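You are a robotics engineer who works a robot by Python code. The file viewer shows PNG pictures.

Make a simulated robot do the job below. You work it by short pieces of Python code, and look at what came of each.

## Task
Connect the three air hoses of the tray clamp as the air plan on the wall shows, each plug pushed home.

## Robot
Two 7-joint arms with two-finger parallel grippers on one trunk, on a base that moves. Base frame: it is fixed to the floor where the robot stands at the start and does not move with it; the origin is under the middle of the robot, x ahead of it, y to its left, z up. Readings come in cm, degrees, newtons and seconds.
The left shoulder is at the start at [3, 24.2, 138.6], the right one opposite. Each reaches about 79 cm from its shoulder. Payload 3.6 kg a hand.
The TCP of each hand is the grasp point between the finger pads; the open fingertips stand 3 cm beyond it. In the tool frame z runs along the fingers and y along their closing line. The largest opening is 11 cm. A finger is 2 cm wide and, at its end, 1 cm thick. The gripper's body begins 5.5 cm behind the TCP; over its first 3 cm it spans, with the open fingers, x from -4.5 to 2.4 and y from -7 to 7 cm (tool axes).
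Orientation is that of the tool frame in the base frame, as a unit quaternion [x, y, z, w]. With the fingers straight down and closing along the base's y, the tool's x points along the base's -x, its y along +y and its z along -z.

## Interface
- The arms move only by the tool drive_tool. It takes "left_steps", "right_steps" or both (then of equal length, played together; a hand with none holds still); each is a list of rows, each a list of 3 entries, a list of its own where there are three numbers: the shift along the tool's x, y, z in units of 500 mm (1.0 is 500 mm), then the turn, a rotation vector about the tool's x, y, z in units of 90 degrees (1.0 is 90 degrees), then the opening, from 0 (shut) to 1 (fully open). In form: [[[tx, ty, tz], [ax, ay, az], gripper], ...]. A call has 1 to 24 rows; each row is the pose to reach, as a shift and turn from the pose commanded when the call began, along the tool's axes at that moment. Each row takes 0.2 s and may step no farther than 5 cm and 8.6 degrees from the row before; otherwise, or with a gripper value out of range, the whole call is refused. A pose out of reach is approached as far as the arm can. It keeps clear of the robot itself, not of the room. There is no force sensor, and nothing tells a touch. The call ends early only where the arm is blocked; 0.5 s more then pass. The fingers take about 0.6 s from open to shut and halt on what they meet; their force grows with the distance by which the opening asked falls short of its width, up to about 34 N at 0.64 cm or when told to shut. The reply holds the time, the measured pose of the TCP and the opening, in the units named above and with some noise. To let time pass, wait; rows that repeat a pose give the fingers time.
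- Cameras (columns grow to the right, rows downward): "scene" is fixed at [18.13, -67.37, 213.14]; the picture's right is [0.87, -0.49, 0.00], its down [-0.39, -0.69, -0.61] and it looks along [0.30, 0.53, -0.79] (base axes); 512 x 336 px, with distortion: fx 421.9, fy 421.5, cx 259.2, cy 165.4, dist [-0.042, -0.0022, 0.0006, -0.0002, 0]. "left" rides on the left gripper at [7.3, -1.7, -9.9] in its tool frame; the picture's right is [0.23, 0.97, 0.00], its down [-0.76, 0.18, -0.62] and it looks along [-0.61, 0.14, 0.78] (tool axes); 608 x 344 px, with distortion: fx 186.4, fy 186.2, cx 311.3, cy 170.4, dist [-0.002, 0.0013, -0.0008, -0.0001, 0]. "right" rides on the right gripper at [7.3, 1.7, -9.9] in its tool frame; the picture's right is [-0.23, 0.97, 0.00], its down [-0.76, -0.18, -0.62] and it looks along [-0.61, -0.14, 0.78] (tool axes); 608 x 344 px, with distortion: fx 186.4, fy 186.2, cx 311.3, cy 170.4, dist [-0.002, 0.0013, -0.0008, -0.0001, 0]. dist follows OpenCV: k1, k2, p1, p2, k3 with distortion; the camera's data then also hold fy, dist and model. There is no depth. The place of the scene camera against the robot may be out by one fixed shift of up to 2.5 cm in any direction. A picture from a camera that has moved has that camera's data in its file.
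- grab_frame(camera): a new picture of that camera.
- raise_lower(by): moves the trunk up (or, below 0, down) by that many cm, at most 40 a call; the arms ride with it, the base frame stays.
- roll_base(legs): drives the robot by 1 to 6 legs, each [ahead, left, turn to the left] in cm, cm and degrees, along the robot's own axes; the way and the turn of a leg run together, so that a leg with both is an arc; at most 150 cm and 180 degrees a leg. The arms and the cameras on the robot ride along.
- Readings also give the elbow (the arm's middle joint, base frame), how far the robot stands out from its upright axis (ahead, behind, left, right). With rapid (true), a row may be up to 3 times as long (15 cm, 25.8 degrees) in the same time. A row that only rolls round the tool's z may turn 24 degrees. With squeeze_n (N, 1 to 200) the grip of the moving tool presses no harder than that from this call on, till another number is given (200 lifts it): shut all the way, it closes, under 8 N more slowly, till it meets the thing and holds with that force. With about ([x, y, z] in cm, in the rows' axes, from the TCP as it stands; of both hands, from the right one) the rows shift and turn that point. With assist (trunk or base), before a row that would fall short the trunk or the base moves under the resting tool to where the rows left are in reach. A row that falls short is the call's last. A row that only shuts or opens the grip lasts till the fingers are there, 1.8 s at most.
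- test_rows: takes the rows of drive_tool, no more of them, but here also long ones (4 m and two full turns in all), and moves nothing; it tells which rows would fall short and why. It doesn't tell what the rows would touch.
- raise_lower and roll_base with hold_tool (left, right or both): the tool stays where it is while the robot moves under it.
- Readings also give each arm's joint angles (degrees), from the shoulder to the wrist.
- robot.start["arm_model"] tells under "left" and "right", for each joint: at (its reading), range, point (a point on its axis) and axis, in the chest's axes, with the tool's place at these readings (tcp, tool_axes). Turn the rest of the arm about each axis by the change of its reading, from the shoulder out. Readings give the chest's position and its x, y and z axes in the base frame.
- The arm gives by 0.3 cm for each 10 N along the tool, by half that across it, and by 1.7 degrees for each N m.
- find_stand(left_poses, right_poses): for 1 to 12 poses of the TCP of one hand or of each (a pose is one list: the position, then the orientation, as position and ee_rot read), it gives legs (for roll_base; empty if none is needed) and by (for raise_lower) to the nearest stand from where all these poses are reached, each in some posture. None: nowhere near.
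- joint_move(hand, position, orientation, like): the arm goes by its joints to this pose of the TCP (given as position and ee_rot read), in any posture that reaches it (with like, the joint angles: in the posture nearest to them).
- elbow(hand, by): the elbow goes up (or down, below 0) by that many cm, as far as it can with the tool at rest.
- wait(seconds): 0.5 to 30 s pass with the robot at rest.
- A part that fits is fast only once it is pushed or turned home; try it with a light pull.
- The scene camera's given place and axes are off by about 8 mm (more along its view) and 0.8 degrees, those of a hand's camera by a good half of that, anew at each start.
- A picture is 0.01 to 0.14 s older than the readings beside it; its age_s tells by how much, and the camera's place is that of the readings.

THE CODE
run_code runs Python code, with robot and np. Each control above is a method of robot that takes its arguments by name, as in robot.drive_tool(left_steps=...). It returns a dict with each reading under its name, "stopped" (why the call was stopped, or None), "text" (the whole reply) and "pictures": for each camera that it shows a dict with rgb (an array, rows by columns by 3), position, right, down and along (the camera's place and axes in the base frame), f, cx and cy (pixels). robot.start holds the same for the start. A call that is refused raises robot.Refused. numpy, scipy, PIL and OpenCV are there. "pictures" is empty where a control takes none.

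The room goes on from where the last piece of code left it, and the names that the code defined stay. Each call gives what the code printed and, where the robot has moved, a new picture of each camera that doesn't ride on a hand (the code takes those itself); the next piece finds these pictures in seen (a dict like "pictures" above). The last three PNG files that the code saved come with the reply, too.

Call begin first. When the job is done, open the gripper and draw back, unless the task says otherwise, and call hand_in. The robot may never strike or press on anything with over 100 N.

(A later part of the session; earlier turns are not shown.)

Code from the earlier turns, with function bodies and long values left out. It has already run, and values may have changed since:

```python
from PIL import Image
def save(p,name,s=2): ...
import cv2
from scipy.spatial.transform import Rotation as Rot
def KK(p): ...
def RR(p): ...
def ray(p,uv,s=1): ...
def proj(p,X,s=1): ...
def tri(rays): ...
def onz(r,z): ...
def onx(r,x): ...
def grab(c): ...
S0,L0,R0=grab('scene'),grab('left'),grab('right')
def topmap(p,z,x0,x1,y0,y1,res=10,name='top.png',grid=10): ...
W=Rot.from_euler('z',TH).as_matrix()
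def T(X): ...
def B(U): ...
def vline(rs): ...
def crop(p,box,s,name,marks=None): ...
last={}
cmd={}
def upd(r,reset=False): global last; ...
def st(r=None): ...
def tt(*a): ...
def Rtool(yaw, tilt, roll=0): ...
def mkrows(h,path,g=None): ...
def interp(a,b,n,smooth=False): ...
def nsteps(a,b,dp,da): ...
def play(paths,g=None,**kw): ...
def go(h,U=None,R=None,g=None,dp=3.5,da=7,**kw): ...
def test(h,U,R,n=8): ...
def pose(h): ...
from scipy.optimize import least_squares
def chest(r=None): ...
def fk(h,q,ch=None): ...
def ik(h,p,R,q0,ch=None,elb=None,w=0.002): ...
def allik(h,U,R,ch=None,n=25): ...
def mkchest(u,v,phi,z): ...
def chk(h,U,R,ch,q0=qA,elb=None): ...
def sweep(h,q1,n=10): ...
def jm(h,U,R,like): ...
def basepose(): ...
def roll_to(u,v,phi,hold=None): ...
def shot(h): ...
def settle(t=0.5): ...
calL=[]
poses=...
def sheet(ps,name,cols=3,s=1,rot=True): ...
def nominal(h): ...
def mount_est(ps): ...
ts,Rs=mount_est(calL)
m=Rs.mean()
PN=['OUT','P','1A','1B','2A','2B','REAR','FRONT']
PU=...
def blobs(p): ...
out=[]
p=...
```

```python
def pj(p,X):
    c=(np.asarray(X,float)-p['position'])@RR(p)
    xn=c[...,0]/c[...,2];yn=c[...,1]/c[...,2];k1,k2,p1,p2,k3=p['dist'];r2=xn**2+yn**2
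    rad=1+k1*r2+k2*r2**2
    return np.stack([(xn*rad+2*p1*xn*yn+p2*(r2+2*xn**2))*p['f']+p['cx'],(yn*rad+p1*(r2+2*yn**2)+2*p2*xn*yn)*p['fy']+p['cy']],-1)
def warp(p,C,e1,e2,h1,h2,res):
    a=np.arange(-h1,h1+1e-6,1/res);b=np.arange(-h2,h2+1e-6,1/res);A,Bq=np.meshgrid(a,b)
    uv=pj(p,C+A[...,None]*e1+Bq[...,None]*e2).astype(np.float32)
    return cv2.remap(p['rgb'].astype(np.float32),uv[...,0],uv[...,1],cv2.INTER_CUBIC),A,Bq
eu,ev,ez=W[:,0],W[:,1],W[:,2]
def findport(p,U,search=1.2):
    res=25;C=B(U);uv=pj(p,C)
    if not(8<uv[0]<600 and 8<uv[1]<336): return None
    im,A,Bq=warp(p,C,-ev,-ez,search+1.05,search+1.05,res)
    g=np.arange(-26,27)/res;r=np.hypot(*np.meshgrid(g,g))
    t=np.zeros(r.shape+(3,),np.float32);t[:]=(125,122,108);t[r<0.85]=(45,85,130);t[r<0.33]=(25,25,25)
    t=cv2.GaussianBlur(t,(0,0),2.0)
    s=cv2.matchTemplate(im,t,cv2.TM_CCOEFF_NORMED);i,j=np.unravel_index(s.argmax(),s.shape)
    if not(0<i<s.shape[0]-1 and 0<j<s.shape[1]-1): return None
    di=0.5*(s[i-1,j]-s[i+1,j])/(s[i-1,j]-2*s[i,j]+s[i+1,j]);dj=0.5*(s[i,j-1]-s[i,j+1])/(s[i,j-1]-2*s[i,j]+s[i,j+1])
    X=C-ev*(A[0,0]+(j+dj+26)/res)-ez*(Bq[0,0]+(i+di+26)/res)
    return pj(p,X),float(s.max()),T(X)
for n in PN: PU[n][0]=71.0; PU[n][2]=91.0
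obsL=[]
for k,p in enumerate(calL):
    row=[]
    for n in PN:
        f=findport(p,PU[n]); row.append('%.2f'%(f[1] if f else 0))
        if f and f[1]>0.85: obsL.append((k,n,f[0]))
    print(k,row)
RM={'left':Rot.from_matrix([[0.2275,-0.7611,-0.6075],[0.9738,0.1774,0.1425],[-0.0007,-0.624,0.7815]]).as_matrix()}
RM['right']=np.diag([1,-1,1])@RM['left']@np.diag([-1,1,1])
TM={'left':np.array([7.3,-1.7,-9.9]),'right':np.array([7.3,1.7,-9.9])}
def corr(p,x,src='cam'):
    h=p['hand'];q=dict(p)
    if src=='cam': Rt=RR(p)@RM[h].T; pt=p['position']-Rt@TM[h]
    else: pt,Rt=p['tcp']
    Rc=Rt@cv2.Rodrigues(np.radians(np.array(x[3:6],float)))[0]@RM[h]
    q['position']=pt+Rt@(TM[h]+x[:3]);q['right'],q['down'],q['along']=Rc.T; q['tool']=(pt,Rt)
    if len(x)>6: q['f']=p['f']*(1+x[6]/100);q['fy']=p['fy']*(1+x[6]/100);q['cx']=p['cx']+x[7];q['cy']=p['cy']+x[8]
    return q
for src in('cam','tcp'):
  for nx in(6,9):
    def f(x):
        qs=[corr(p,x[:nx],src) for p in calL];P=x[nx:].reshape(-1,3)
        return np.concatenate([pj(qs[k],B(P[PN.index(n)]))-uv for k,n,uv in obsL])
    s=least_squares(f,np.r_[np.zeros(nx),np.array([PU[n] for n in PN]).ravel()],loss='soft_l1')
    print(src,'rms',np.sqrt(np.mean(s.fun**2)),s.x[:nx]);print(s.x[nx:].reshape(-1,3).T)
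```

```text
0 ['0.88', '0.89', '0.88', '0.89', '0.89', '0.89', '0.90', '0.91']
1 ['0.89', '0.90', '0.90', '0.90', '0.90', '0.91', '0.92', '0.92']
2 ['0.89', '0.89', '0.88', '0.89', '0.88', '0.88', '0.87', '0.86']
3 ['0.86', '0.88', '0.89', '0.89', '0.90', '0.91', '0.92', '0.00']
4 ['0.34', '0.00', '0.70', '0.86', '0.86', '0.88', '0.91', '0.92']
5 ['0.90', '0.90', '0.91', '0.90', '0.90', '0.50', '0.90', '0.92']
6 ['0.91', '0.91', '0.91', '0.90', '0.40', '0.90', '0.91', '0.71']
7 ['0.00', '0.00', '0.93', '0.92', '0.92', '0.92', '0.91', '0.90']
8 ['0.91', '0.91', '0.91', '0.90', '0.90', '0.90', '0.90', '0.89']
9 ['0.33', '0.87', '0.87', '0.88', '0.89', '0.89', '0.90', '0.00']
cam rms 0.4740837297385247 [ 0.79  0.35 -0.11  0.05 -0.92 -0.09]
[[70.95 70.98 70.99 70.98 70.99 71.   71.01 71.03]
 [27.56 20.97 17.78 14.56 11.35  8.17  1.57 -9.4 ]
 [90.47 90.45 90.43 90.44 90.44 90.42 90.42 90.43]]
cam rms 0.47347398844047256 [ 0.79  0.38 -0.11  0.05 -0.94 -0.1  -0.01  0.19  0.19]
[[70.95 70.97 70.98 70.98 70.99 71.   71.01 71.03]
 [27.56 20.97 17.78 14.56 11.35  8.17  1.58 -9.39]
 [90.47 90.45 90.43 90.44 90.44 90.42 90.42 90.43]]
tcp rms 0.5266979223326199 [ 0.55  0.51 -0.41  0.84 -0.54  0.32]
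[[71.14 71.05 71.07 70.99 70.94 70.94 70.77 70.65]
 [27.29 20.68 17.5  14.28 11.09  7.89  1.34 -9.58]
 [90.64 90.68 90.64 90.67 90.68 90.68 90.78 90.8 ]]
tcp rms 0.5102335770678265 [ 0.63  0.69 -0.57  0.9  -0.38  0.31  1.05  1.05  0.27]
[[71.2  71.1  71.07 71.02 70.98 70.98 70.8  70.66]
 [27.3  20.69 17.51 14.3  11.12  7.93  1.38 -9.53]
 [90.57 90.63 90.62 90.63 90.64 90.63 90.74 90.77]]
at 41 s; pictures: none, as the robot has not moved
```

```python
def shift(q,d):
    q=dict(q);q['position']=q['position']+W@d[:3]
    if len(d)>3:
        Rc=cv2.Rodrigues(W@np.radians(np.array(d[3:6],float)))[0]@RR(q);q['right'],q['down'],q['along']=Rc.T
    return q
for src in('cam','tcp'):
    n=len(calL)
    def f(x):
        D=x[30:].reshape(-1,6);qs=[shift(corr(p,x[:6],src),D[k]) for k,p in enumerate(calL)];P=x[6:30].reshape(-1,3)
        return np.concatenate([(pj(qs[k],B(P[PN.index(n)]))-uv)/0.12 for k,n,uv in obsL]+[(D/np.array([.07,.07,.07,.1,.1,.1])).ravel(),x[:3]/0.4,x[3:6]/0.5])
    s=least_squares(f,np.r_[np.zeros(6),np.array([PU[n] for n in PN]).ravel(),np.zeros(6*n)])
    cov=np.linalg.inv(s.jac.T@s.jac)
    print(src,'cost',s.cost,'rms px',0.12*np.sqrt(np.mean(s.fun[:2*len(obsL)]**2)),s.x[:6],np.sqrt(np.diag(cov))[:9]);print(s.x[6:30].reshape(-1,3).T);print(s.x[30:].reshape(-1,6))
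    if src=='cam': XC={'left':s.x[:6].copy()}; PUc=s.x[6:30].reshape(-1,3).copy()
```

```text
cam cost 16.031236778615888 rms px 0.03140522932141844 [ 0.52  0.46 -0.36  0.21 -0.61 -0.14] [0.11 0.09 0.19 0.17 0.11 0.17 0.12 0.1  0.22]
[[70.98 71.   71.01 71.01 71.02 71.03 71.04 71.07]
 [27.6  21.01 17.82 14.61 11.41  8.22  1.62 -9.37]
 [90.67 90.66 90.65 90.65 90.66 90.66 90.66 90.65]]
[[-0.02 -0.02 -0.05 -0.    0.05  0.02]
 [-0.03  0.09 -0.06  0.04  0.07  0.04]
 [ 0.03 -0.07 -0.   -0.07 -0.01  0.02]
 [ 0.02 -0.02  0.08  0.1  -0.07 -0.08]
 [ 0.03 -0.02  0.   -0.02 -0.01 -0.03]
 [-0.05 -0.   -0.05 -0.03  0.05  0.01]
 [-0.01 -0.    0.   -0.01  0.   -0.06]
 [ 0.01  0.07 -0.03  0.01  0.02 -0.04]
 [ 0.02 -0.02  0.07  0.01 -0.08  0.11]
 [-0.02 -0.01  0.05 -0.01 -0.03  0.  ]]
tcp cost 17.65328596701685 rms px 0.030757524913771053 [ 0.59  0.4  -0.38  0.43 -0.65  0.16] [0.11 0.09 0.19 0.17 0.11 0.17 0.13 0.1  0.22]
[[71.02 71.   70.99 70.96 70.95 70.93 70.9  70.86]
 [27.38 20.8  17.62 14.41 11.21  8.03  1.44 -9.53]
 [90.7  90.7  90.69 90.7  90.71 90.71 90.71 90.71]]
[[ 0.05 -0.01 -0.04  0.08  0.    0.01]
 [-0.   -0.04  0.02 -0.02 -0.02 -0.  ]
 [-0.01 -0.02 -0.02  0.02  0.02 -0.05]
 [-0.03  0.05  0.06  0.03 -0.03  0.08]
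 [ 0.07  0.02  0.08  0.05 -0.08 -0.05]
 [ 0.01 -0.1  -0.07 -0.08  0.04 -0.06]
 [-0.08  0.02 -0.04 -0.    0.05  0.03]
 [ 0.07  0.07  0.    0.01 -0.03  0.04]
 [-0.01  0.03  0.01 -0.06 -0.01 -0.02]
 [-0.08 -0.03 -0.01 -0.    0.05 -0.03]]
at 41 s; pictures: none, as the robot has not moved
```

```python
for n,u in zip(PN,PUc): PU[n]=u
def cam(p): return corr(p,XC[p['hand']])
def shelfclear(pts):
    # pts: table-frame polyline; distance of centre line to shelf box (u<43, v>34.6)
    d=1e9
    for a,b in zip(pts[:-1],pts[1:]):
        for s_ in np.linspace(0,1,12):
            x=a+(b-a)*s_; d=min(d,np.hypot(max(x[0]-43,0),max(34.6-x[1],0)))
    return d
def armclear():
    p,R,pts=fk('left',last['left_joint angles']); P=[T(pts[i]) for i in(1,3,5)]+[T(p)]
    return shelfclear(P)
class Stop(Exception): pass
def sgo(h,U=None,R=None,g=None,dp=3.0,da=6,seg=3):
    b=(cmd[h][0] if U is None else B(U),cmd[h][1] if R is None else R)
    path=interp(cmd[h],b,nsteps(cmd[h],b,dp,da))
    if h=='right': seg=20
    for k in range(0,len(path),seg):
        r=play({h:path[k:k+seg]},None if g is None else {h:g})
        if r['stopped'] or np.linalg.norm(np.array(r[h+'_position'])-cmd[h][0])>1.0:
            upd(r,True); st(); raise Stop(str(r['stopped']))
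        if h=='left' and armclear()<8.5:
            upd(robot.elbow(hand='left',by=-2.5)); print('elbow down',T(last['left_elbow']),round(armclear(),1))
            if armclear()<6.5: st(); raise Stop('near shelf')
    return r
sgo('left',[56,6,106],Rtool(0,25))
roll_to(8,-17,0); st(); print(armclear())
sgo('left',[50,4,100],Rtool(-45,20)); st(); print(armclear())
sgo('left',[47,6,96],Rtool(-90,15)); st(); print(armclear())
settle(); b1=shot('left'); save(b1,'left.png')
```

```text
elbow down [ 30.43  26.89 107.93] 7.9
elbow down [ 31.71  23.36 106.74] 11.3
base (array([  8.2 , -16.79]), np.float64(0.15000000000000036)) None
t 45.3 stopped None base [11.85, -14.44, 13.5] chest [14.22, -13.94, 128.65]
left T [ 55.66   2.45 106.  ] z [ 0.42  0.   -0.91] x [-0.91 -0.   -0.42] w 10.99 elb [ 31.17  19.46 106.69] [39.8, 25.5, -31.1, 118.3, 87.8, -145.6, 99.5]
right T [ 51.93 -45.72 115.95] z [ 0.43 -0.   -0.9 ] x [-0.9   0.   -0.43] w 10.99 elb [ 28.46 -66.32 119.26] [56.4, 57.1, -34.3, 127.7, 113.5, -132.6, 100.5]
15.118148084996477
t 48.2 stopped None base [11.85, -14.43, 13.5] chest [14.3, -13.97, 128.69]
left T [ 49.89   3.9  100.03] z [ 0.25 -0.24 -0.94] x [-0.66  0.67 -0.34] w 10.99 elb [ 24.72  23.93 104.98] [25.4, 34.0, -22.9, 121.6, 92.0, -126.0, 40.7]
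right T [ 52.   -45.75 115.96] z [ 0.43 -0.   -0.9 ] x [-0.9   0.   -0.43] w 10.99 elb [ 28.46 -66.32 119.26] [56.5, 57.1, -34.4, 127.7, 113.6, -132.7, 100.5]
10.750386873908667
t 50.9 stopped None base [11.85, -14.43, 13.5] chest [14.27, -14.03, 128.65]
left T [47.    5.99 96.08] z [ 0.   -0.26 -0.97] x [-0.    0.97 -0.26] w 10.99 elb [ 23.35  25.42 104.75] [23.4, 36.5, -23.1, 114.5, 104.5, -130.6, -3.5]
right T [ 52.   -45.73 115.97] z [ 0.43 -0.   -0.9 ] x [-0.9   0.   -0.43] w 10.99 elb [ 28.46 -66.32 119.26] [56.5, 57.1, -34.4, 127.7, 113.6, -132.7, 100.6]
9.677137945708385
at 51 s; pictures: scene, left.png
```

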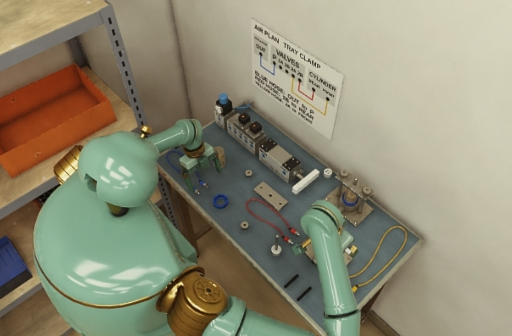

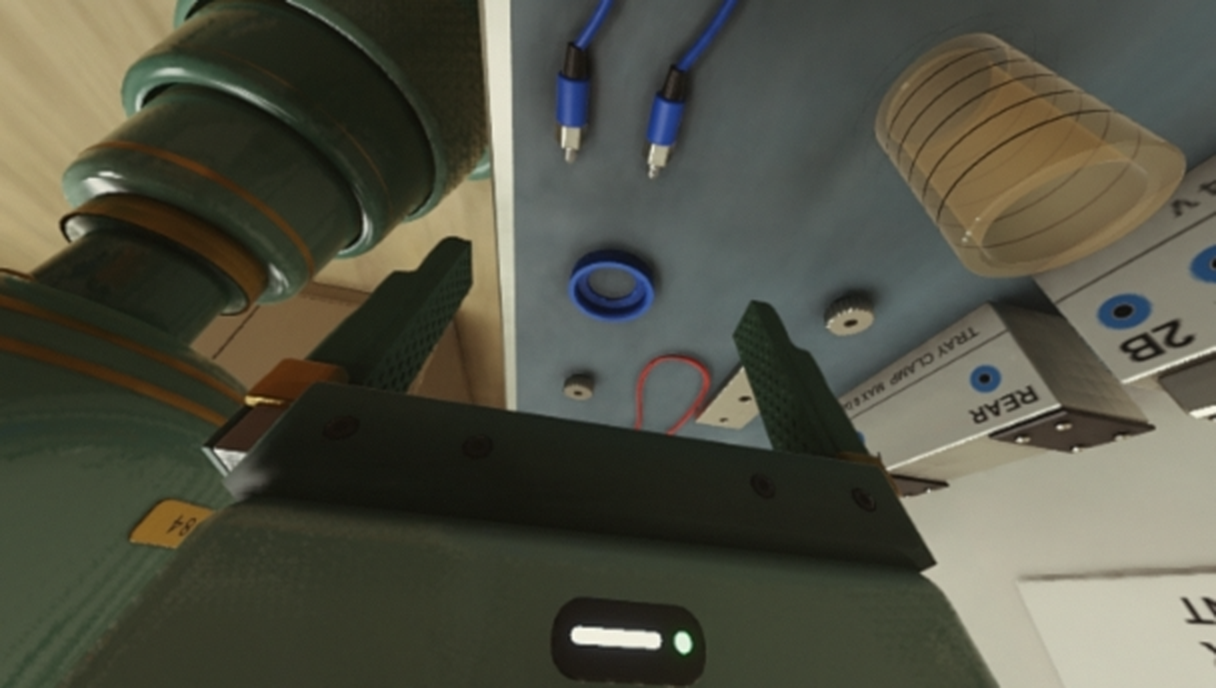

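```python
sgo('left',[44,1,93],Rtool(-90,10)); settle(); b2=shot('left')
sgo('left',[54,2,94],Rtool(-40,15)); settle(); b3=shot('left')
sgo('left',[54,8,100],Rtool(0,-5)); settle(); b4=shot('left'); st()
def zoom(p,U,half=40,s=8,marks=None):
    q=cam(p) if p.get('hand') else p; c=pj(q,B(U)); x0=int(round(c[0]-half));y0=int(round(c[1]-half))
    a=np.array(Image.fromarray(p['rgb']).crop((x0,y0,x0+2*half,y0+2*half)).resize((2*half*s,2*half*s),Image.BICUBIC))
    if marks is not None:
        for m in marks:
            uv=(pj(q,B(m))-[x0,y0]+0.5)*s-0.5
            cv2.drawMarker(a,(int(round(uv[0])),int(round(uv[1]))),(255,0,255),cv2.MARKER_CROSS,9,1)
    return a,(x0,y0,s)
def unz(z,xy): return (np.array(xy,float)+0.5)/z[2]-0.5+z[:2]
Z=[zoom(p,[46.3,11,86.3],55,6) for p in(b1,b2,b3,b4)]
Image.fromarray(np.vstack([np.hstack([Z[0][0],Z[1][0]]),np.hstack([Z[2][0],Z[3][0]])])).save('a.png')
sheet([b1,b2,b3,b4],'sheet.png',2,rot=False)
```

```text
t 60.1 stopped None base [11.85, -14.43, 13.5] chest [14.27, -14.03, 128.69]
left T [54.05  7.92 99.92] z [-0.09 -0.   -1.  ] x [-1.   -0.    0.09] w 10.99 elb [ 32.96  24.79 112.41] [51.6, 37.6, -46.0, 96.8, 116.9, -141.6, 97.7]
right T [ 52.01 -45.73 115.96] z [ 0.43 -0.   -0.9 ] x [-0.9   0.   -0.43] w 10.99 elb [ 28.46 -66.32 119.26] [56.4, 57.1, -34.4, 127.7, 113.5, -132.7, 100.5]
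at 60 s; pictures: scene, a.png, sheet.png
```

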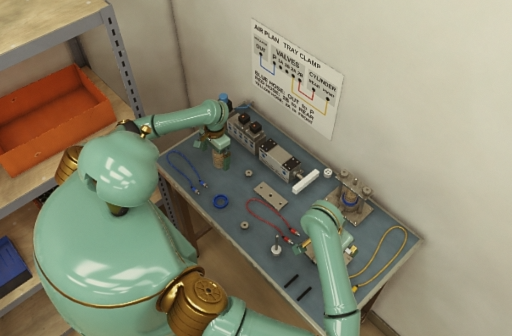

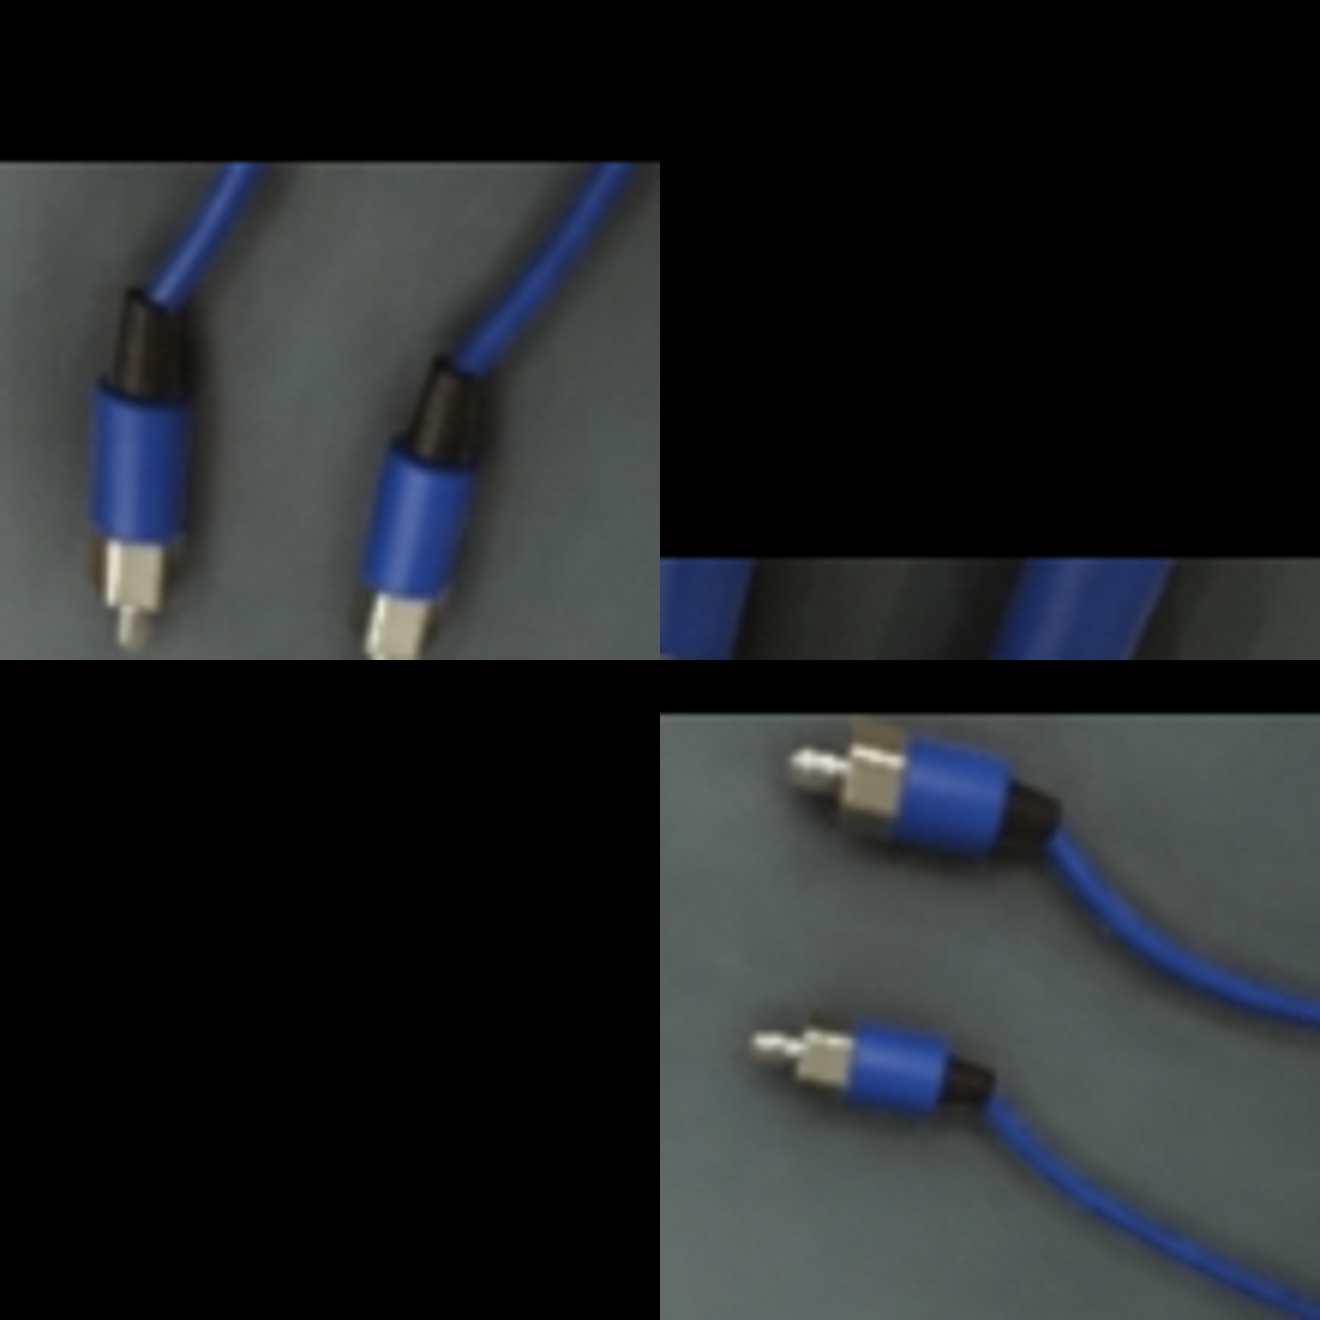

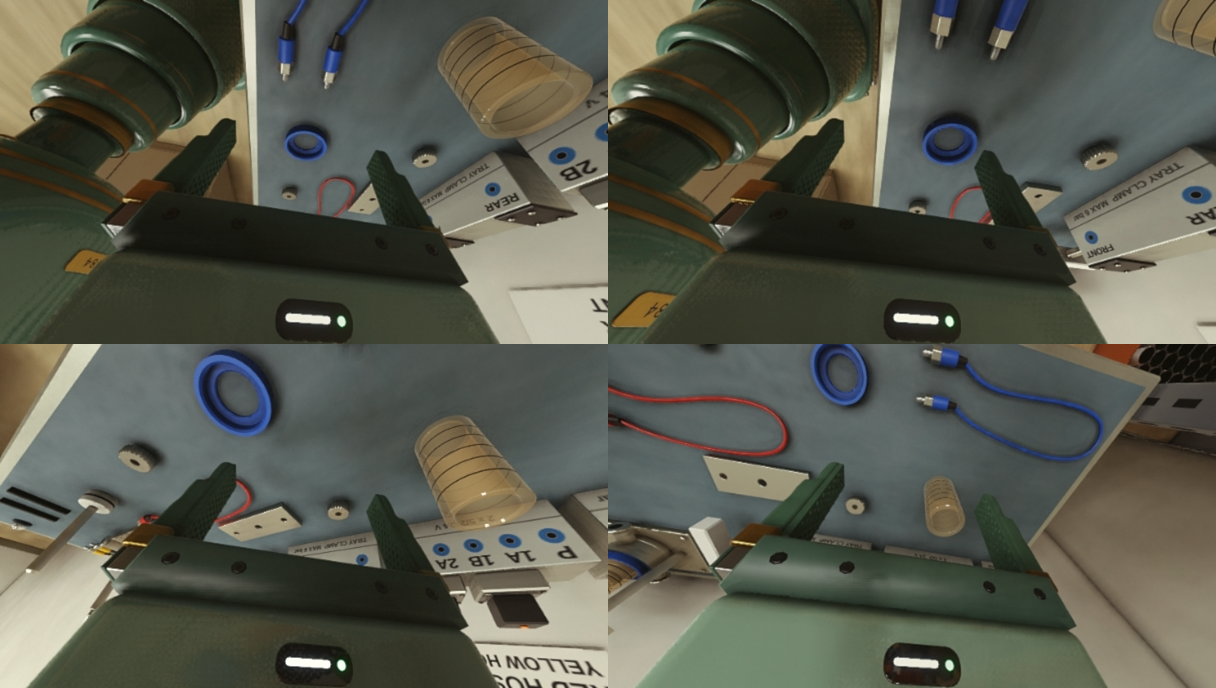

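```python
Z=[zoom(b1,[46.3,9.5,86.3],55,6),zoom(b2,[46.3,6.5,86.3],55,6),zoom(b4,[46.6,9.5,86.3],55,6)]
Image.fromarray(np.hstack([z[0] for z in Z])).save('a.png'); print([z[1] for z in Z])
```

```text
[(259, -6, 6), (302, -2, 6), (279, -9, 6)]
at 60 s; pictures: a.png
```

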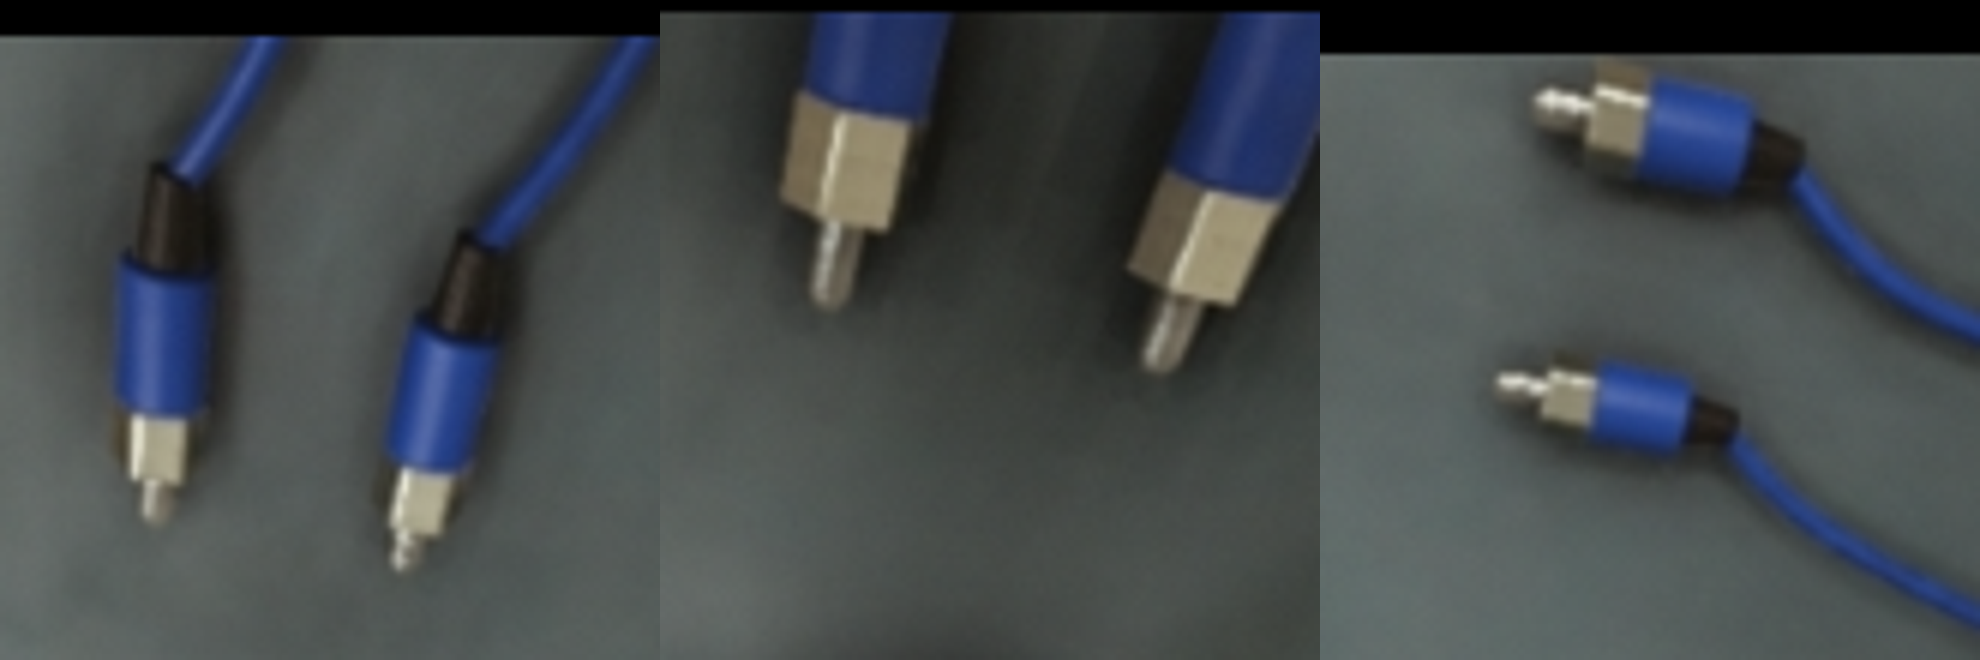

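```python
def zr(p,z,xy,off=(0,0)): return ray(cam(p),unz(z[1],(xy[0]-off[0],xy[1]-off[1])))
r1=lambda xy:zr(b1,Z[0],xy); r2=lambda xy:zr(b2,Z[1],xy,(660,0)); r4=lambda xy:zr(b4,Z[2],xy,(1320,0))
print('near tip',tt(r1((155,522)),r2((829,305)),r4((1535,105))))
print('far tip',tt(r1((402,568)),r2((1156,370)),r4((1496,385))))
print('near end',tt(r1((183,180)),r4((1797,168))))
print('far end',tt(r1((490,248)),r4((1736,430))))
zt=86.4
for n,xy in dict(tip=(1495,385),hexf=(1542,392),hexb=(1594,399),bodyb=(1690,414),end=(1738,424),bl=(1645,364),br=(1635,448)).items(): print(n,T(onz(r4(xy),zt)))
for n,xy in dict(sl=(1148,322),sr=(1188,335),bl=(1190,110),br=(1318,110)).items(): print(n,T(onz(r2(xy),zt)))
# ortho view
def ortho(p,U,h1,h2,res=20,grid=1):
    im,A,Bq=warp(cam(p),B(U),-ev,-eu,h1,h2,res); im=np.clip(im,0,255).astype(np.uint8).copy()
    if grid:
        for v in np.arange(np.ceil((U[1]-h1)/grid)*grid,U[1]+h1,grid):
            c=int(round((U[1]-v+h1)*res));cv2.line(im,(c,0),(c,8),(255,255,0),1);cv2.putText(im,'%g'%v,(c-6,20),0,0.35,(255,255,0),1)
            for u in np.arange(np.ceil((U[0]-h2)/grid)*grid,U[0]+h2,grid): cv2.circle(im,(c,int(round((U[0]-u+h2)*res))),1,(255,255,0),-1)
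        for u in np.arange(np.ceil((U[0]-h2)/grid)*grid,U[0]+h2,grid):
            c=int(round((U[0]-u+h2)*res));cv2.putText(im,'%g'%u,(2,c+4),0,0.35,(255,255,0),1)
    return im
Image.fromarray(np.hstack([ortho(p,[47,9,zt],6,6,50) for p in(b1,b2,b4)])).save('a.png')
Image.fromarray(ortho(b4,[55,10,86],25,18,25,5)).save('b.png')
```

```text
near tip (array([44.21,  6.62, 87.22]), [0.06, 0.05, 0.06])
far tip (array([48.09,  6.86, 87.15]), [0.06, 0.06, 0.05])
near end (array([44.03, 11.04, 87.26]), [0.1, 0.1])
far end (array([47.83, 11.32, 87.43]), [0.13, 0.13])
tip [48.08  6.86 86.4 ]
hexf [47.98  7.74 86.4 ]
hexb [47.87  8.72 86.4 ]
bodyb [47.68 10.55 86.4 ]
end [47.63 11.49 86.4 ]
bl [47.12  9.49 86.4 ]
br [48.46  9.7  86.4 ]
sl [48.02  7.06 86.4 ]
sr [48.54  7.04 86.4 ]
bl [47.47  8.94 86.4 ]
br [48.76  9.23 86.4 ]
at 60 s; pictures: a.png, b.png
```

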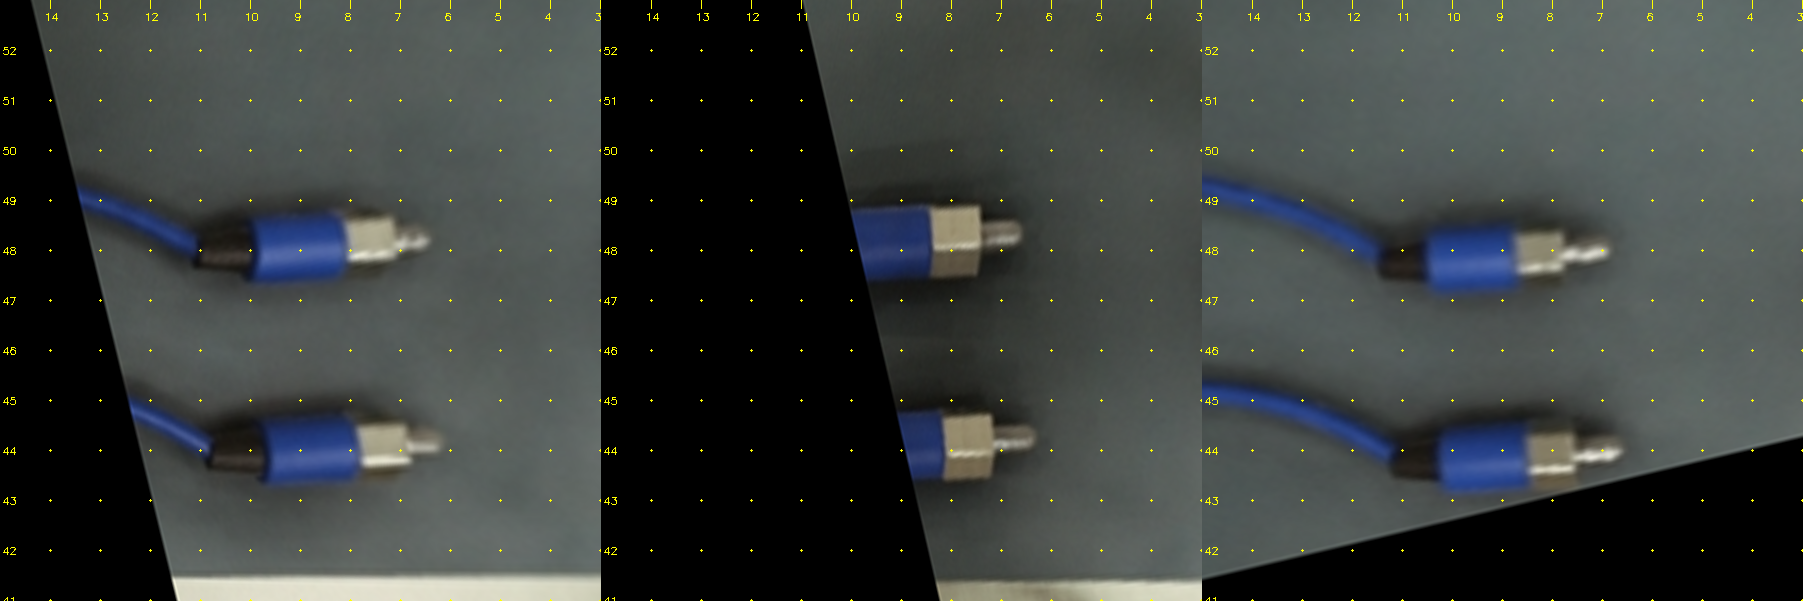

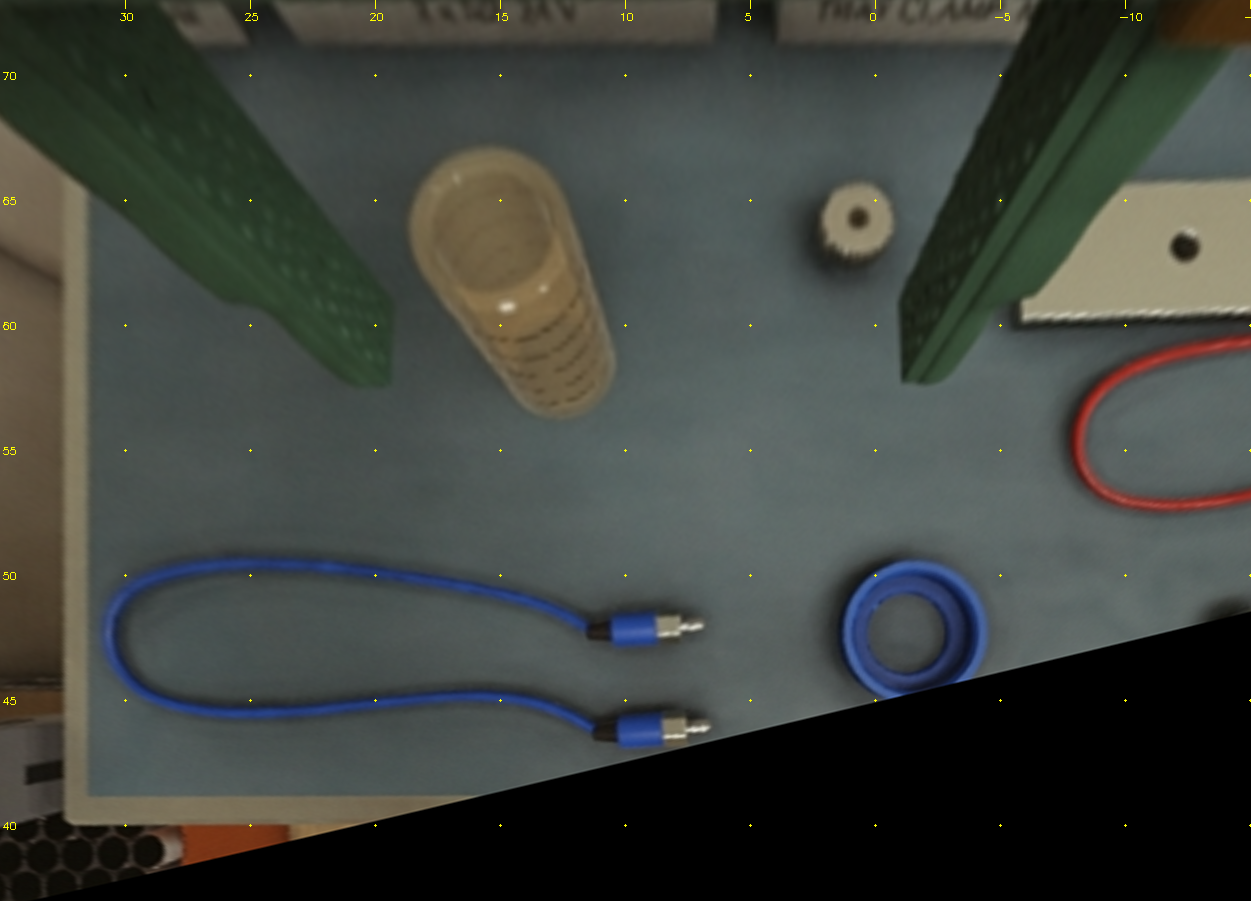

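```python
sel=[1,2,3,6,8,5]
Z=[zoom(calL[k],[73,25,96],55,5) for k in sel]
Image.fromarray(np.vstack([np.hstack([z[0] for z in Z[:3]]),np.hstack([z[0] for z in Z[3:]])])).save('a.png')
def face(p,U,h1,h2,res=20,grid=2):
    im,A,Bq=warp(cam(p),B(U),-ev,-ez,h1,h2,res); im=np.clip(im,0,255).astype(np.uint8).copy()
    if grid:
        for v in np.arange(np.ceil((U[1]-h1)/grid)*grid,U[1]+h1,grid):
            c=int(round((U[1]-v+h1)*res));cv2.putText(im,'%g'%v,(c-6,12),0,0.35,(255,255,0),1)
            for u in np.arange(np.ceil((U[2]-h2)/grid)*grid,U[2]+h2,grid): cv2.circle(im,(c,int(round((U[2]-u+h2)*res))),1,(255,255,0),-1)
        for u in np.arange(np.ceil((U[2]-h2)/grid)*grid,U[2]+h2,grid):
            c=int(round((U[2]-u+h2)*res));cv2.putText(im,'%g'%u,(2,c+4),0,0.35,(255,255,0),1)
    return im
Image.fromarray(np.vstack([np.hstack([face(calL[k],[71,19,96],15,11,20) for k in kk]) for kk in([1,2,3],[6,8,5])])).save('b.png')
```

```text
at 60 s; pictures: a.png, b.png
```

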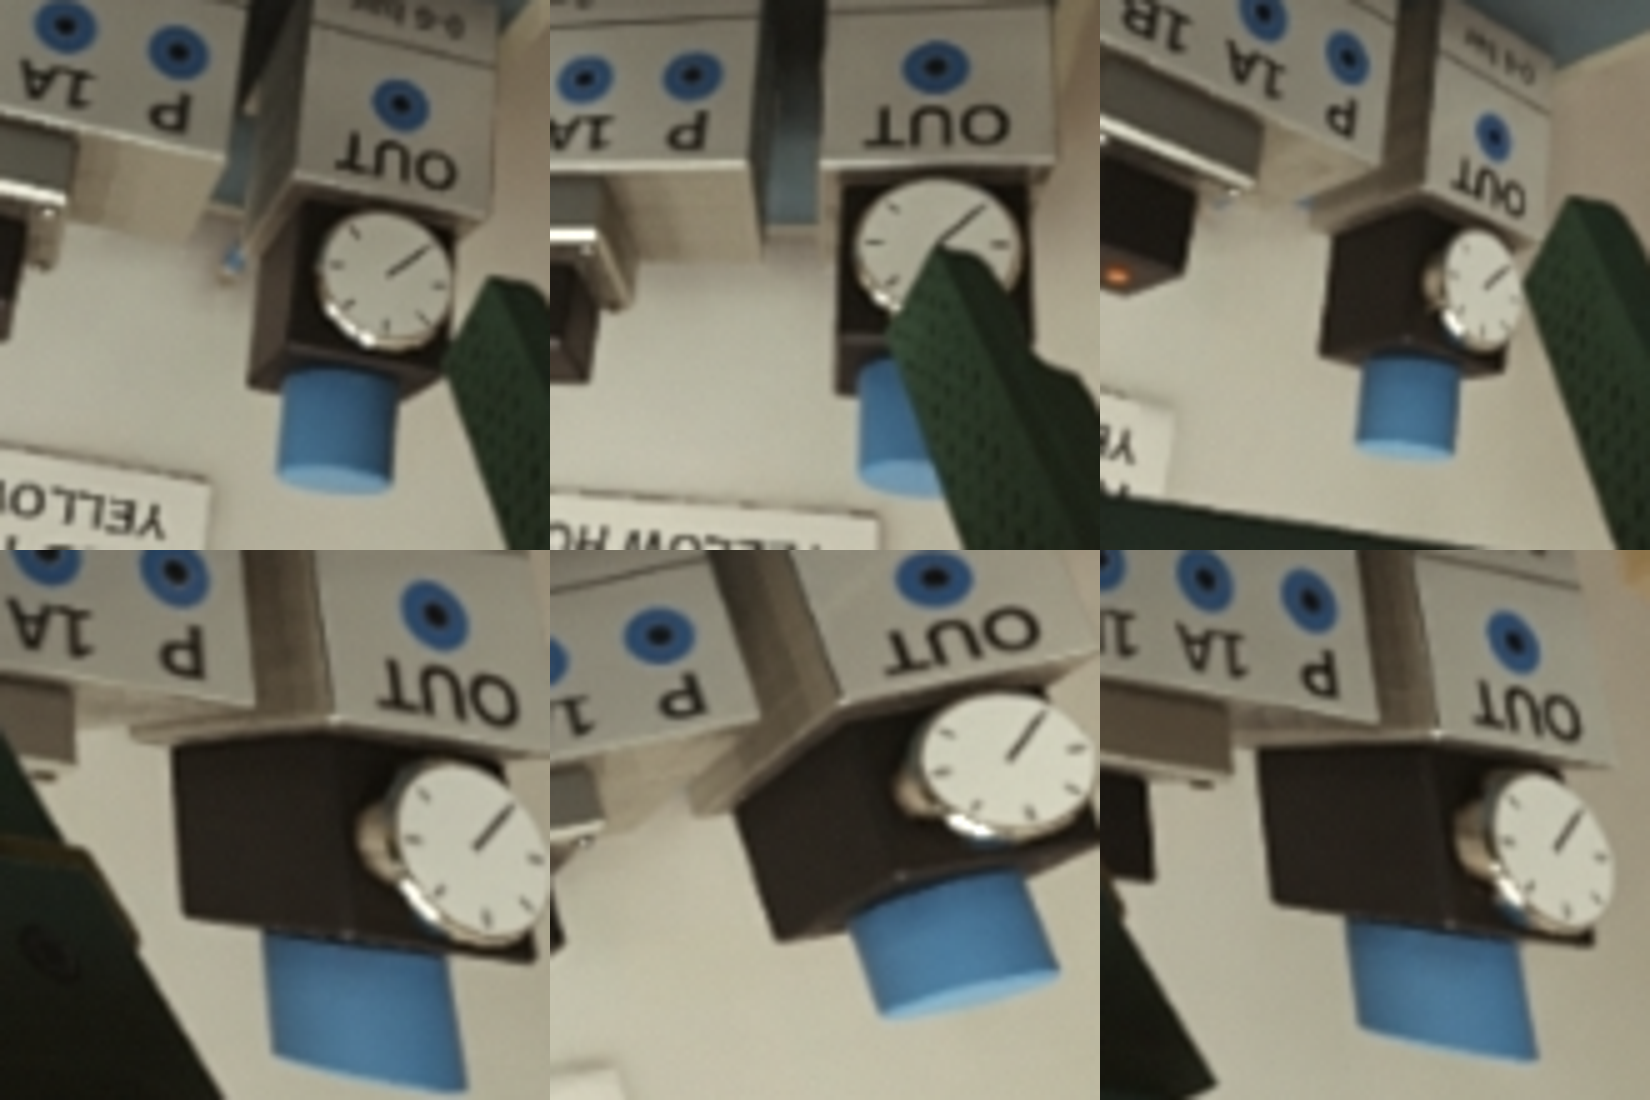

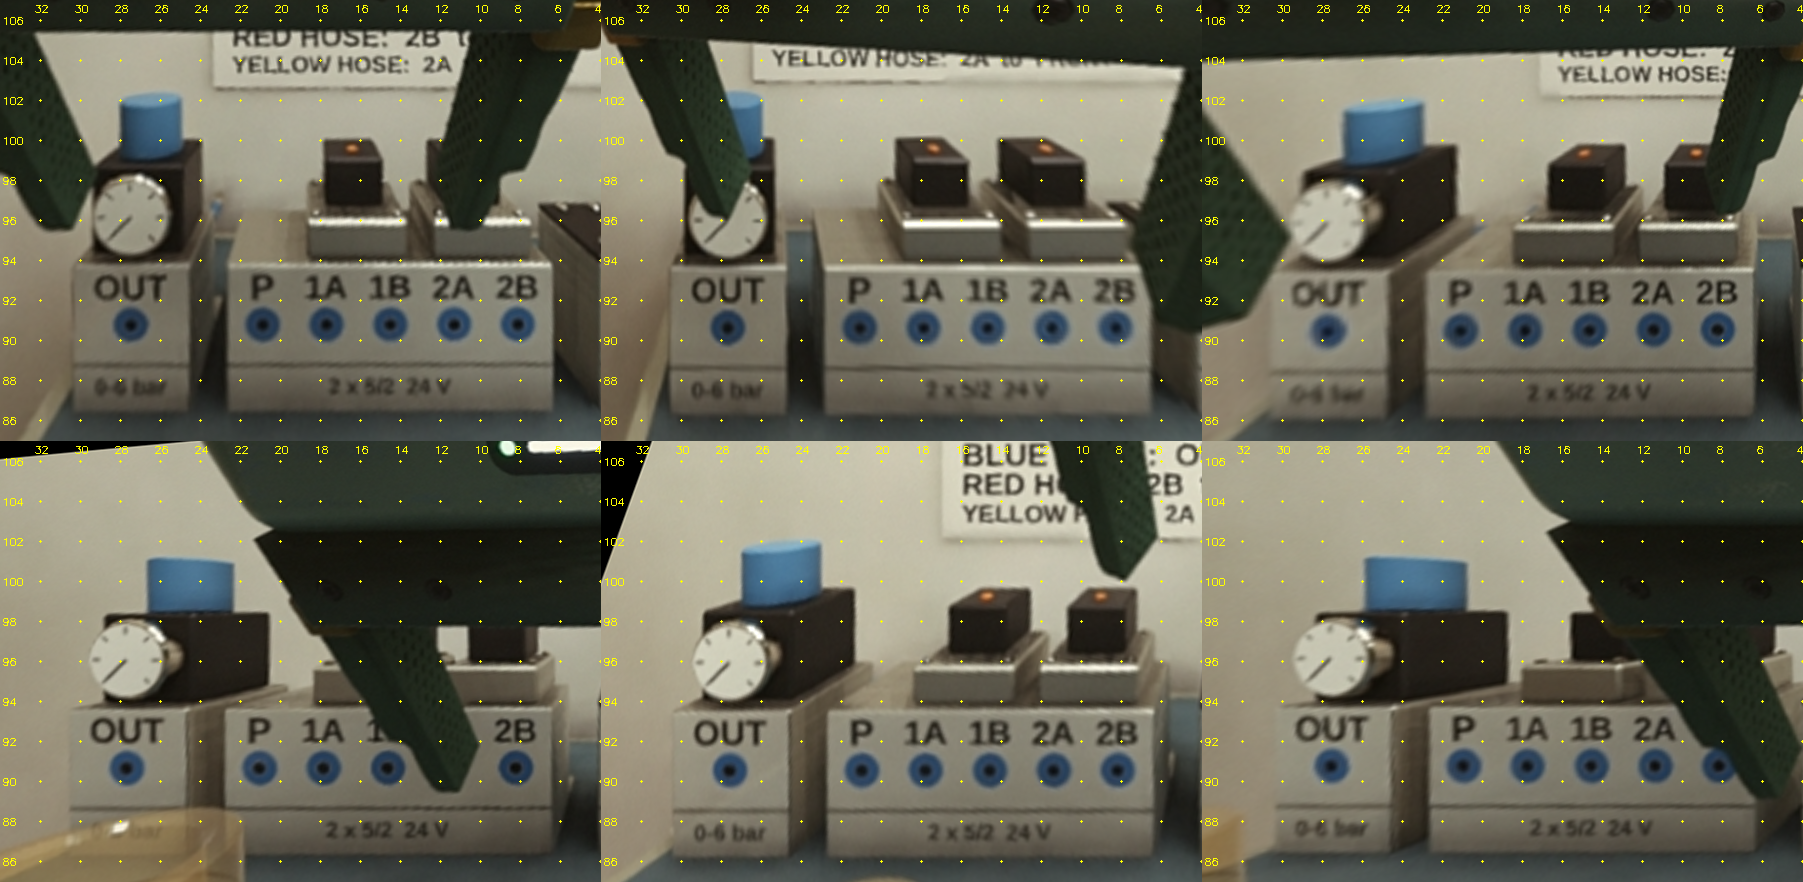

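```python
sgo('left',[50,5,100],Rtool(-45,15)); sgo('left',[48,14,97],Rtool(-86,18))
def setgrip(h,g,**kw):
    r=play({h:[tuple(cmd[h])]},{h:g},**kw); return r[h+'_grip_width']
FL=[]
for g in(1.0,0.7,0.4,0.12):
    setgrip('left',g); settle(); p=shot('left'); p['w']=last['left_grip_width']; FL.append(p); print(p['w'])
def toolpt(p,x): 
    q=cam(p); return T(q['tool'][0]+q['tool'][1]@np.array(x,float))
rows=[];ZF={}
for s_ in(-1,1):
    zs=[]
    for k,p in enumerate(FL):
        y=s_*p['w']/2
        z=zoom(p,toolpt(p,[0,y,2.5]),25,8,[toolpt(p,[a,y,3]) for a in(-1,1)]); zs.append(z[0]); ZF[s_,k]=z
    rows.append(np.hstack(zs))
Image.fromarray(np.vstack(rows)).save('a.png'); save(FL[-1],'left.png'); st()
```

```text
elbow down [ 23.08  23.86 104.01] 10.7
10.99
7.7
4.4
1.3
t 71.2 stopped None base [11.85, -14.43, 13.5] chest [14.33, -14.01, 128.65]
left T [48.02 13.79 97.03] z [ 0.02 -0.31 -0.95] x [-0.06  0.95 -0.31] w 1.3 elb [ 21.34  25.46 104.39] [17.9, 36.0, -4.9, 109.1, 112.1, -139.3, -9.8]
right T [ 52.   -45.73 115.96] z [ 0.43 -0.   -0.9 ] x [-0.9   0.   -0.43] w 10.99 elb [ 28.46 -66.32 119.26] [56.5, 57.1, -34.4, 127.7, 113.6, -132.7, 100.6]
at 71 s; pictures: scene, a.png, left.png
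```

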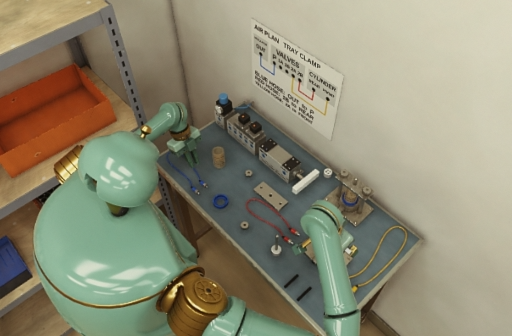

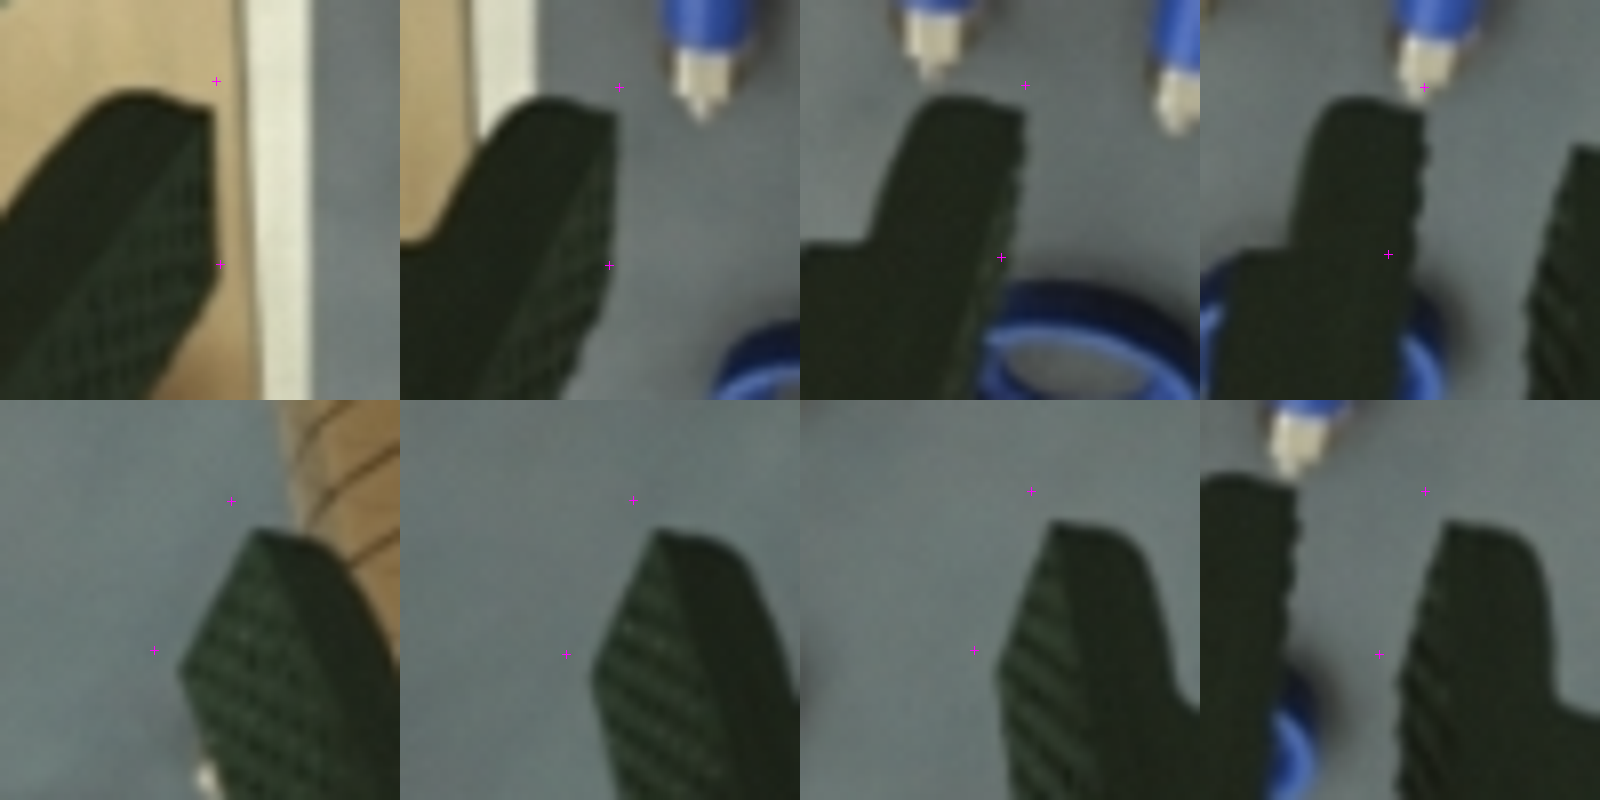

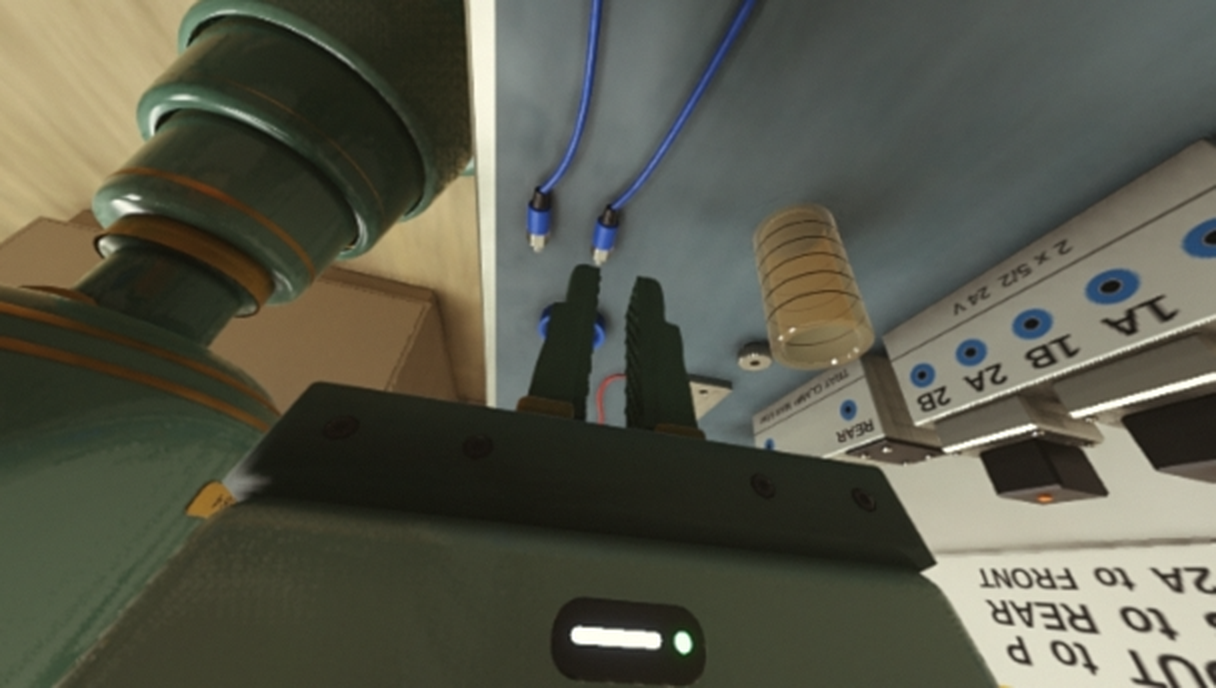

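```python
near={(-1,0):(213,107),(-1,1):(618,113),(-1,2):(1024,111),(-1,3):(1424,112),(1,0):(253,528),(1,1):(655,528),(1,2):(1050,522),(1,3):(1447,522)}
far={(-1,0):(218,285),(-1,1):(610,290),(1,0):(178,675),(1,1):(589,680),(1,2):(996,675),(1,3):(1397,680)}
FOBS={'left':[]}
for sx,D in((1,near),(-1,far)):
    ob=[(s_,FL[k],unz(ZF[s_,k][1],(xy[0]-400*k,xy[1]-(400 if s_>0 else 0)))) for (s_,k),xy in D.items()]
    FOBS['left']+=[(sx,)+o for o in ob]
    def f(x): return np.concatenate([pj(cam(p),B(toolpt(p,[x[0],x[1]+s_*(p['w']/2+x[3]),x[2]])))-uv for s_,p,uv in ob])
    s=least_squares(f,[sx,0,3,0]);print(s.x,s.fun)
```

```text
[0.85 0.15 2.78 0.1 ] [ 0.05 -0.02 -0.05  0.04  0.05 -0.05 -0.06  0.06 -0.07  0.16 -0.03  0.18  0.24 -0.19 -0.13 -0.18]
[-1.    0.15  2.6   0.05] [ 0.    0.25 -0.01 -0.24  0.06  0.07 -0.   -0.02 -0.14  0.02  0.09 -0.08]
at 71 s; pictures: none, as the robot has not moved
```

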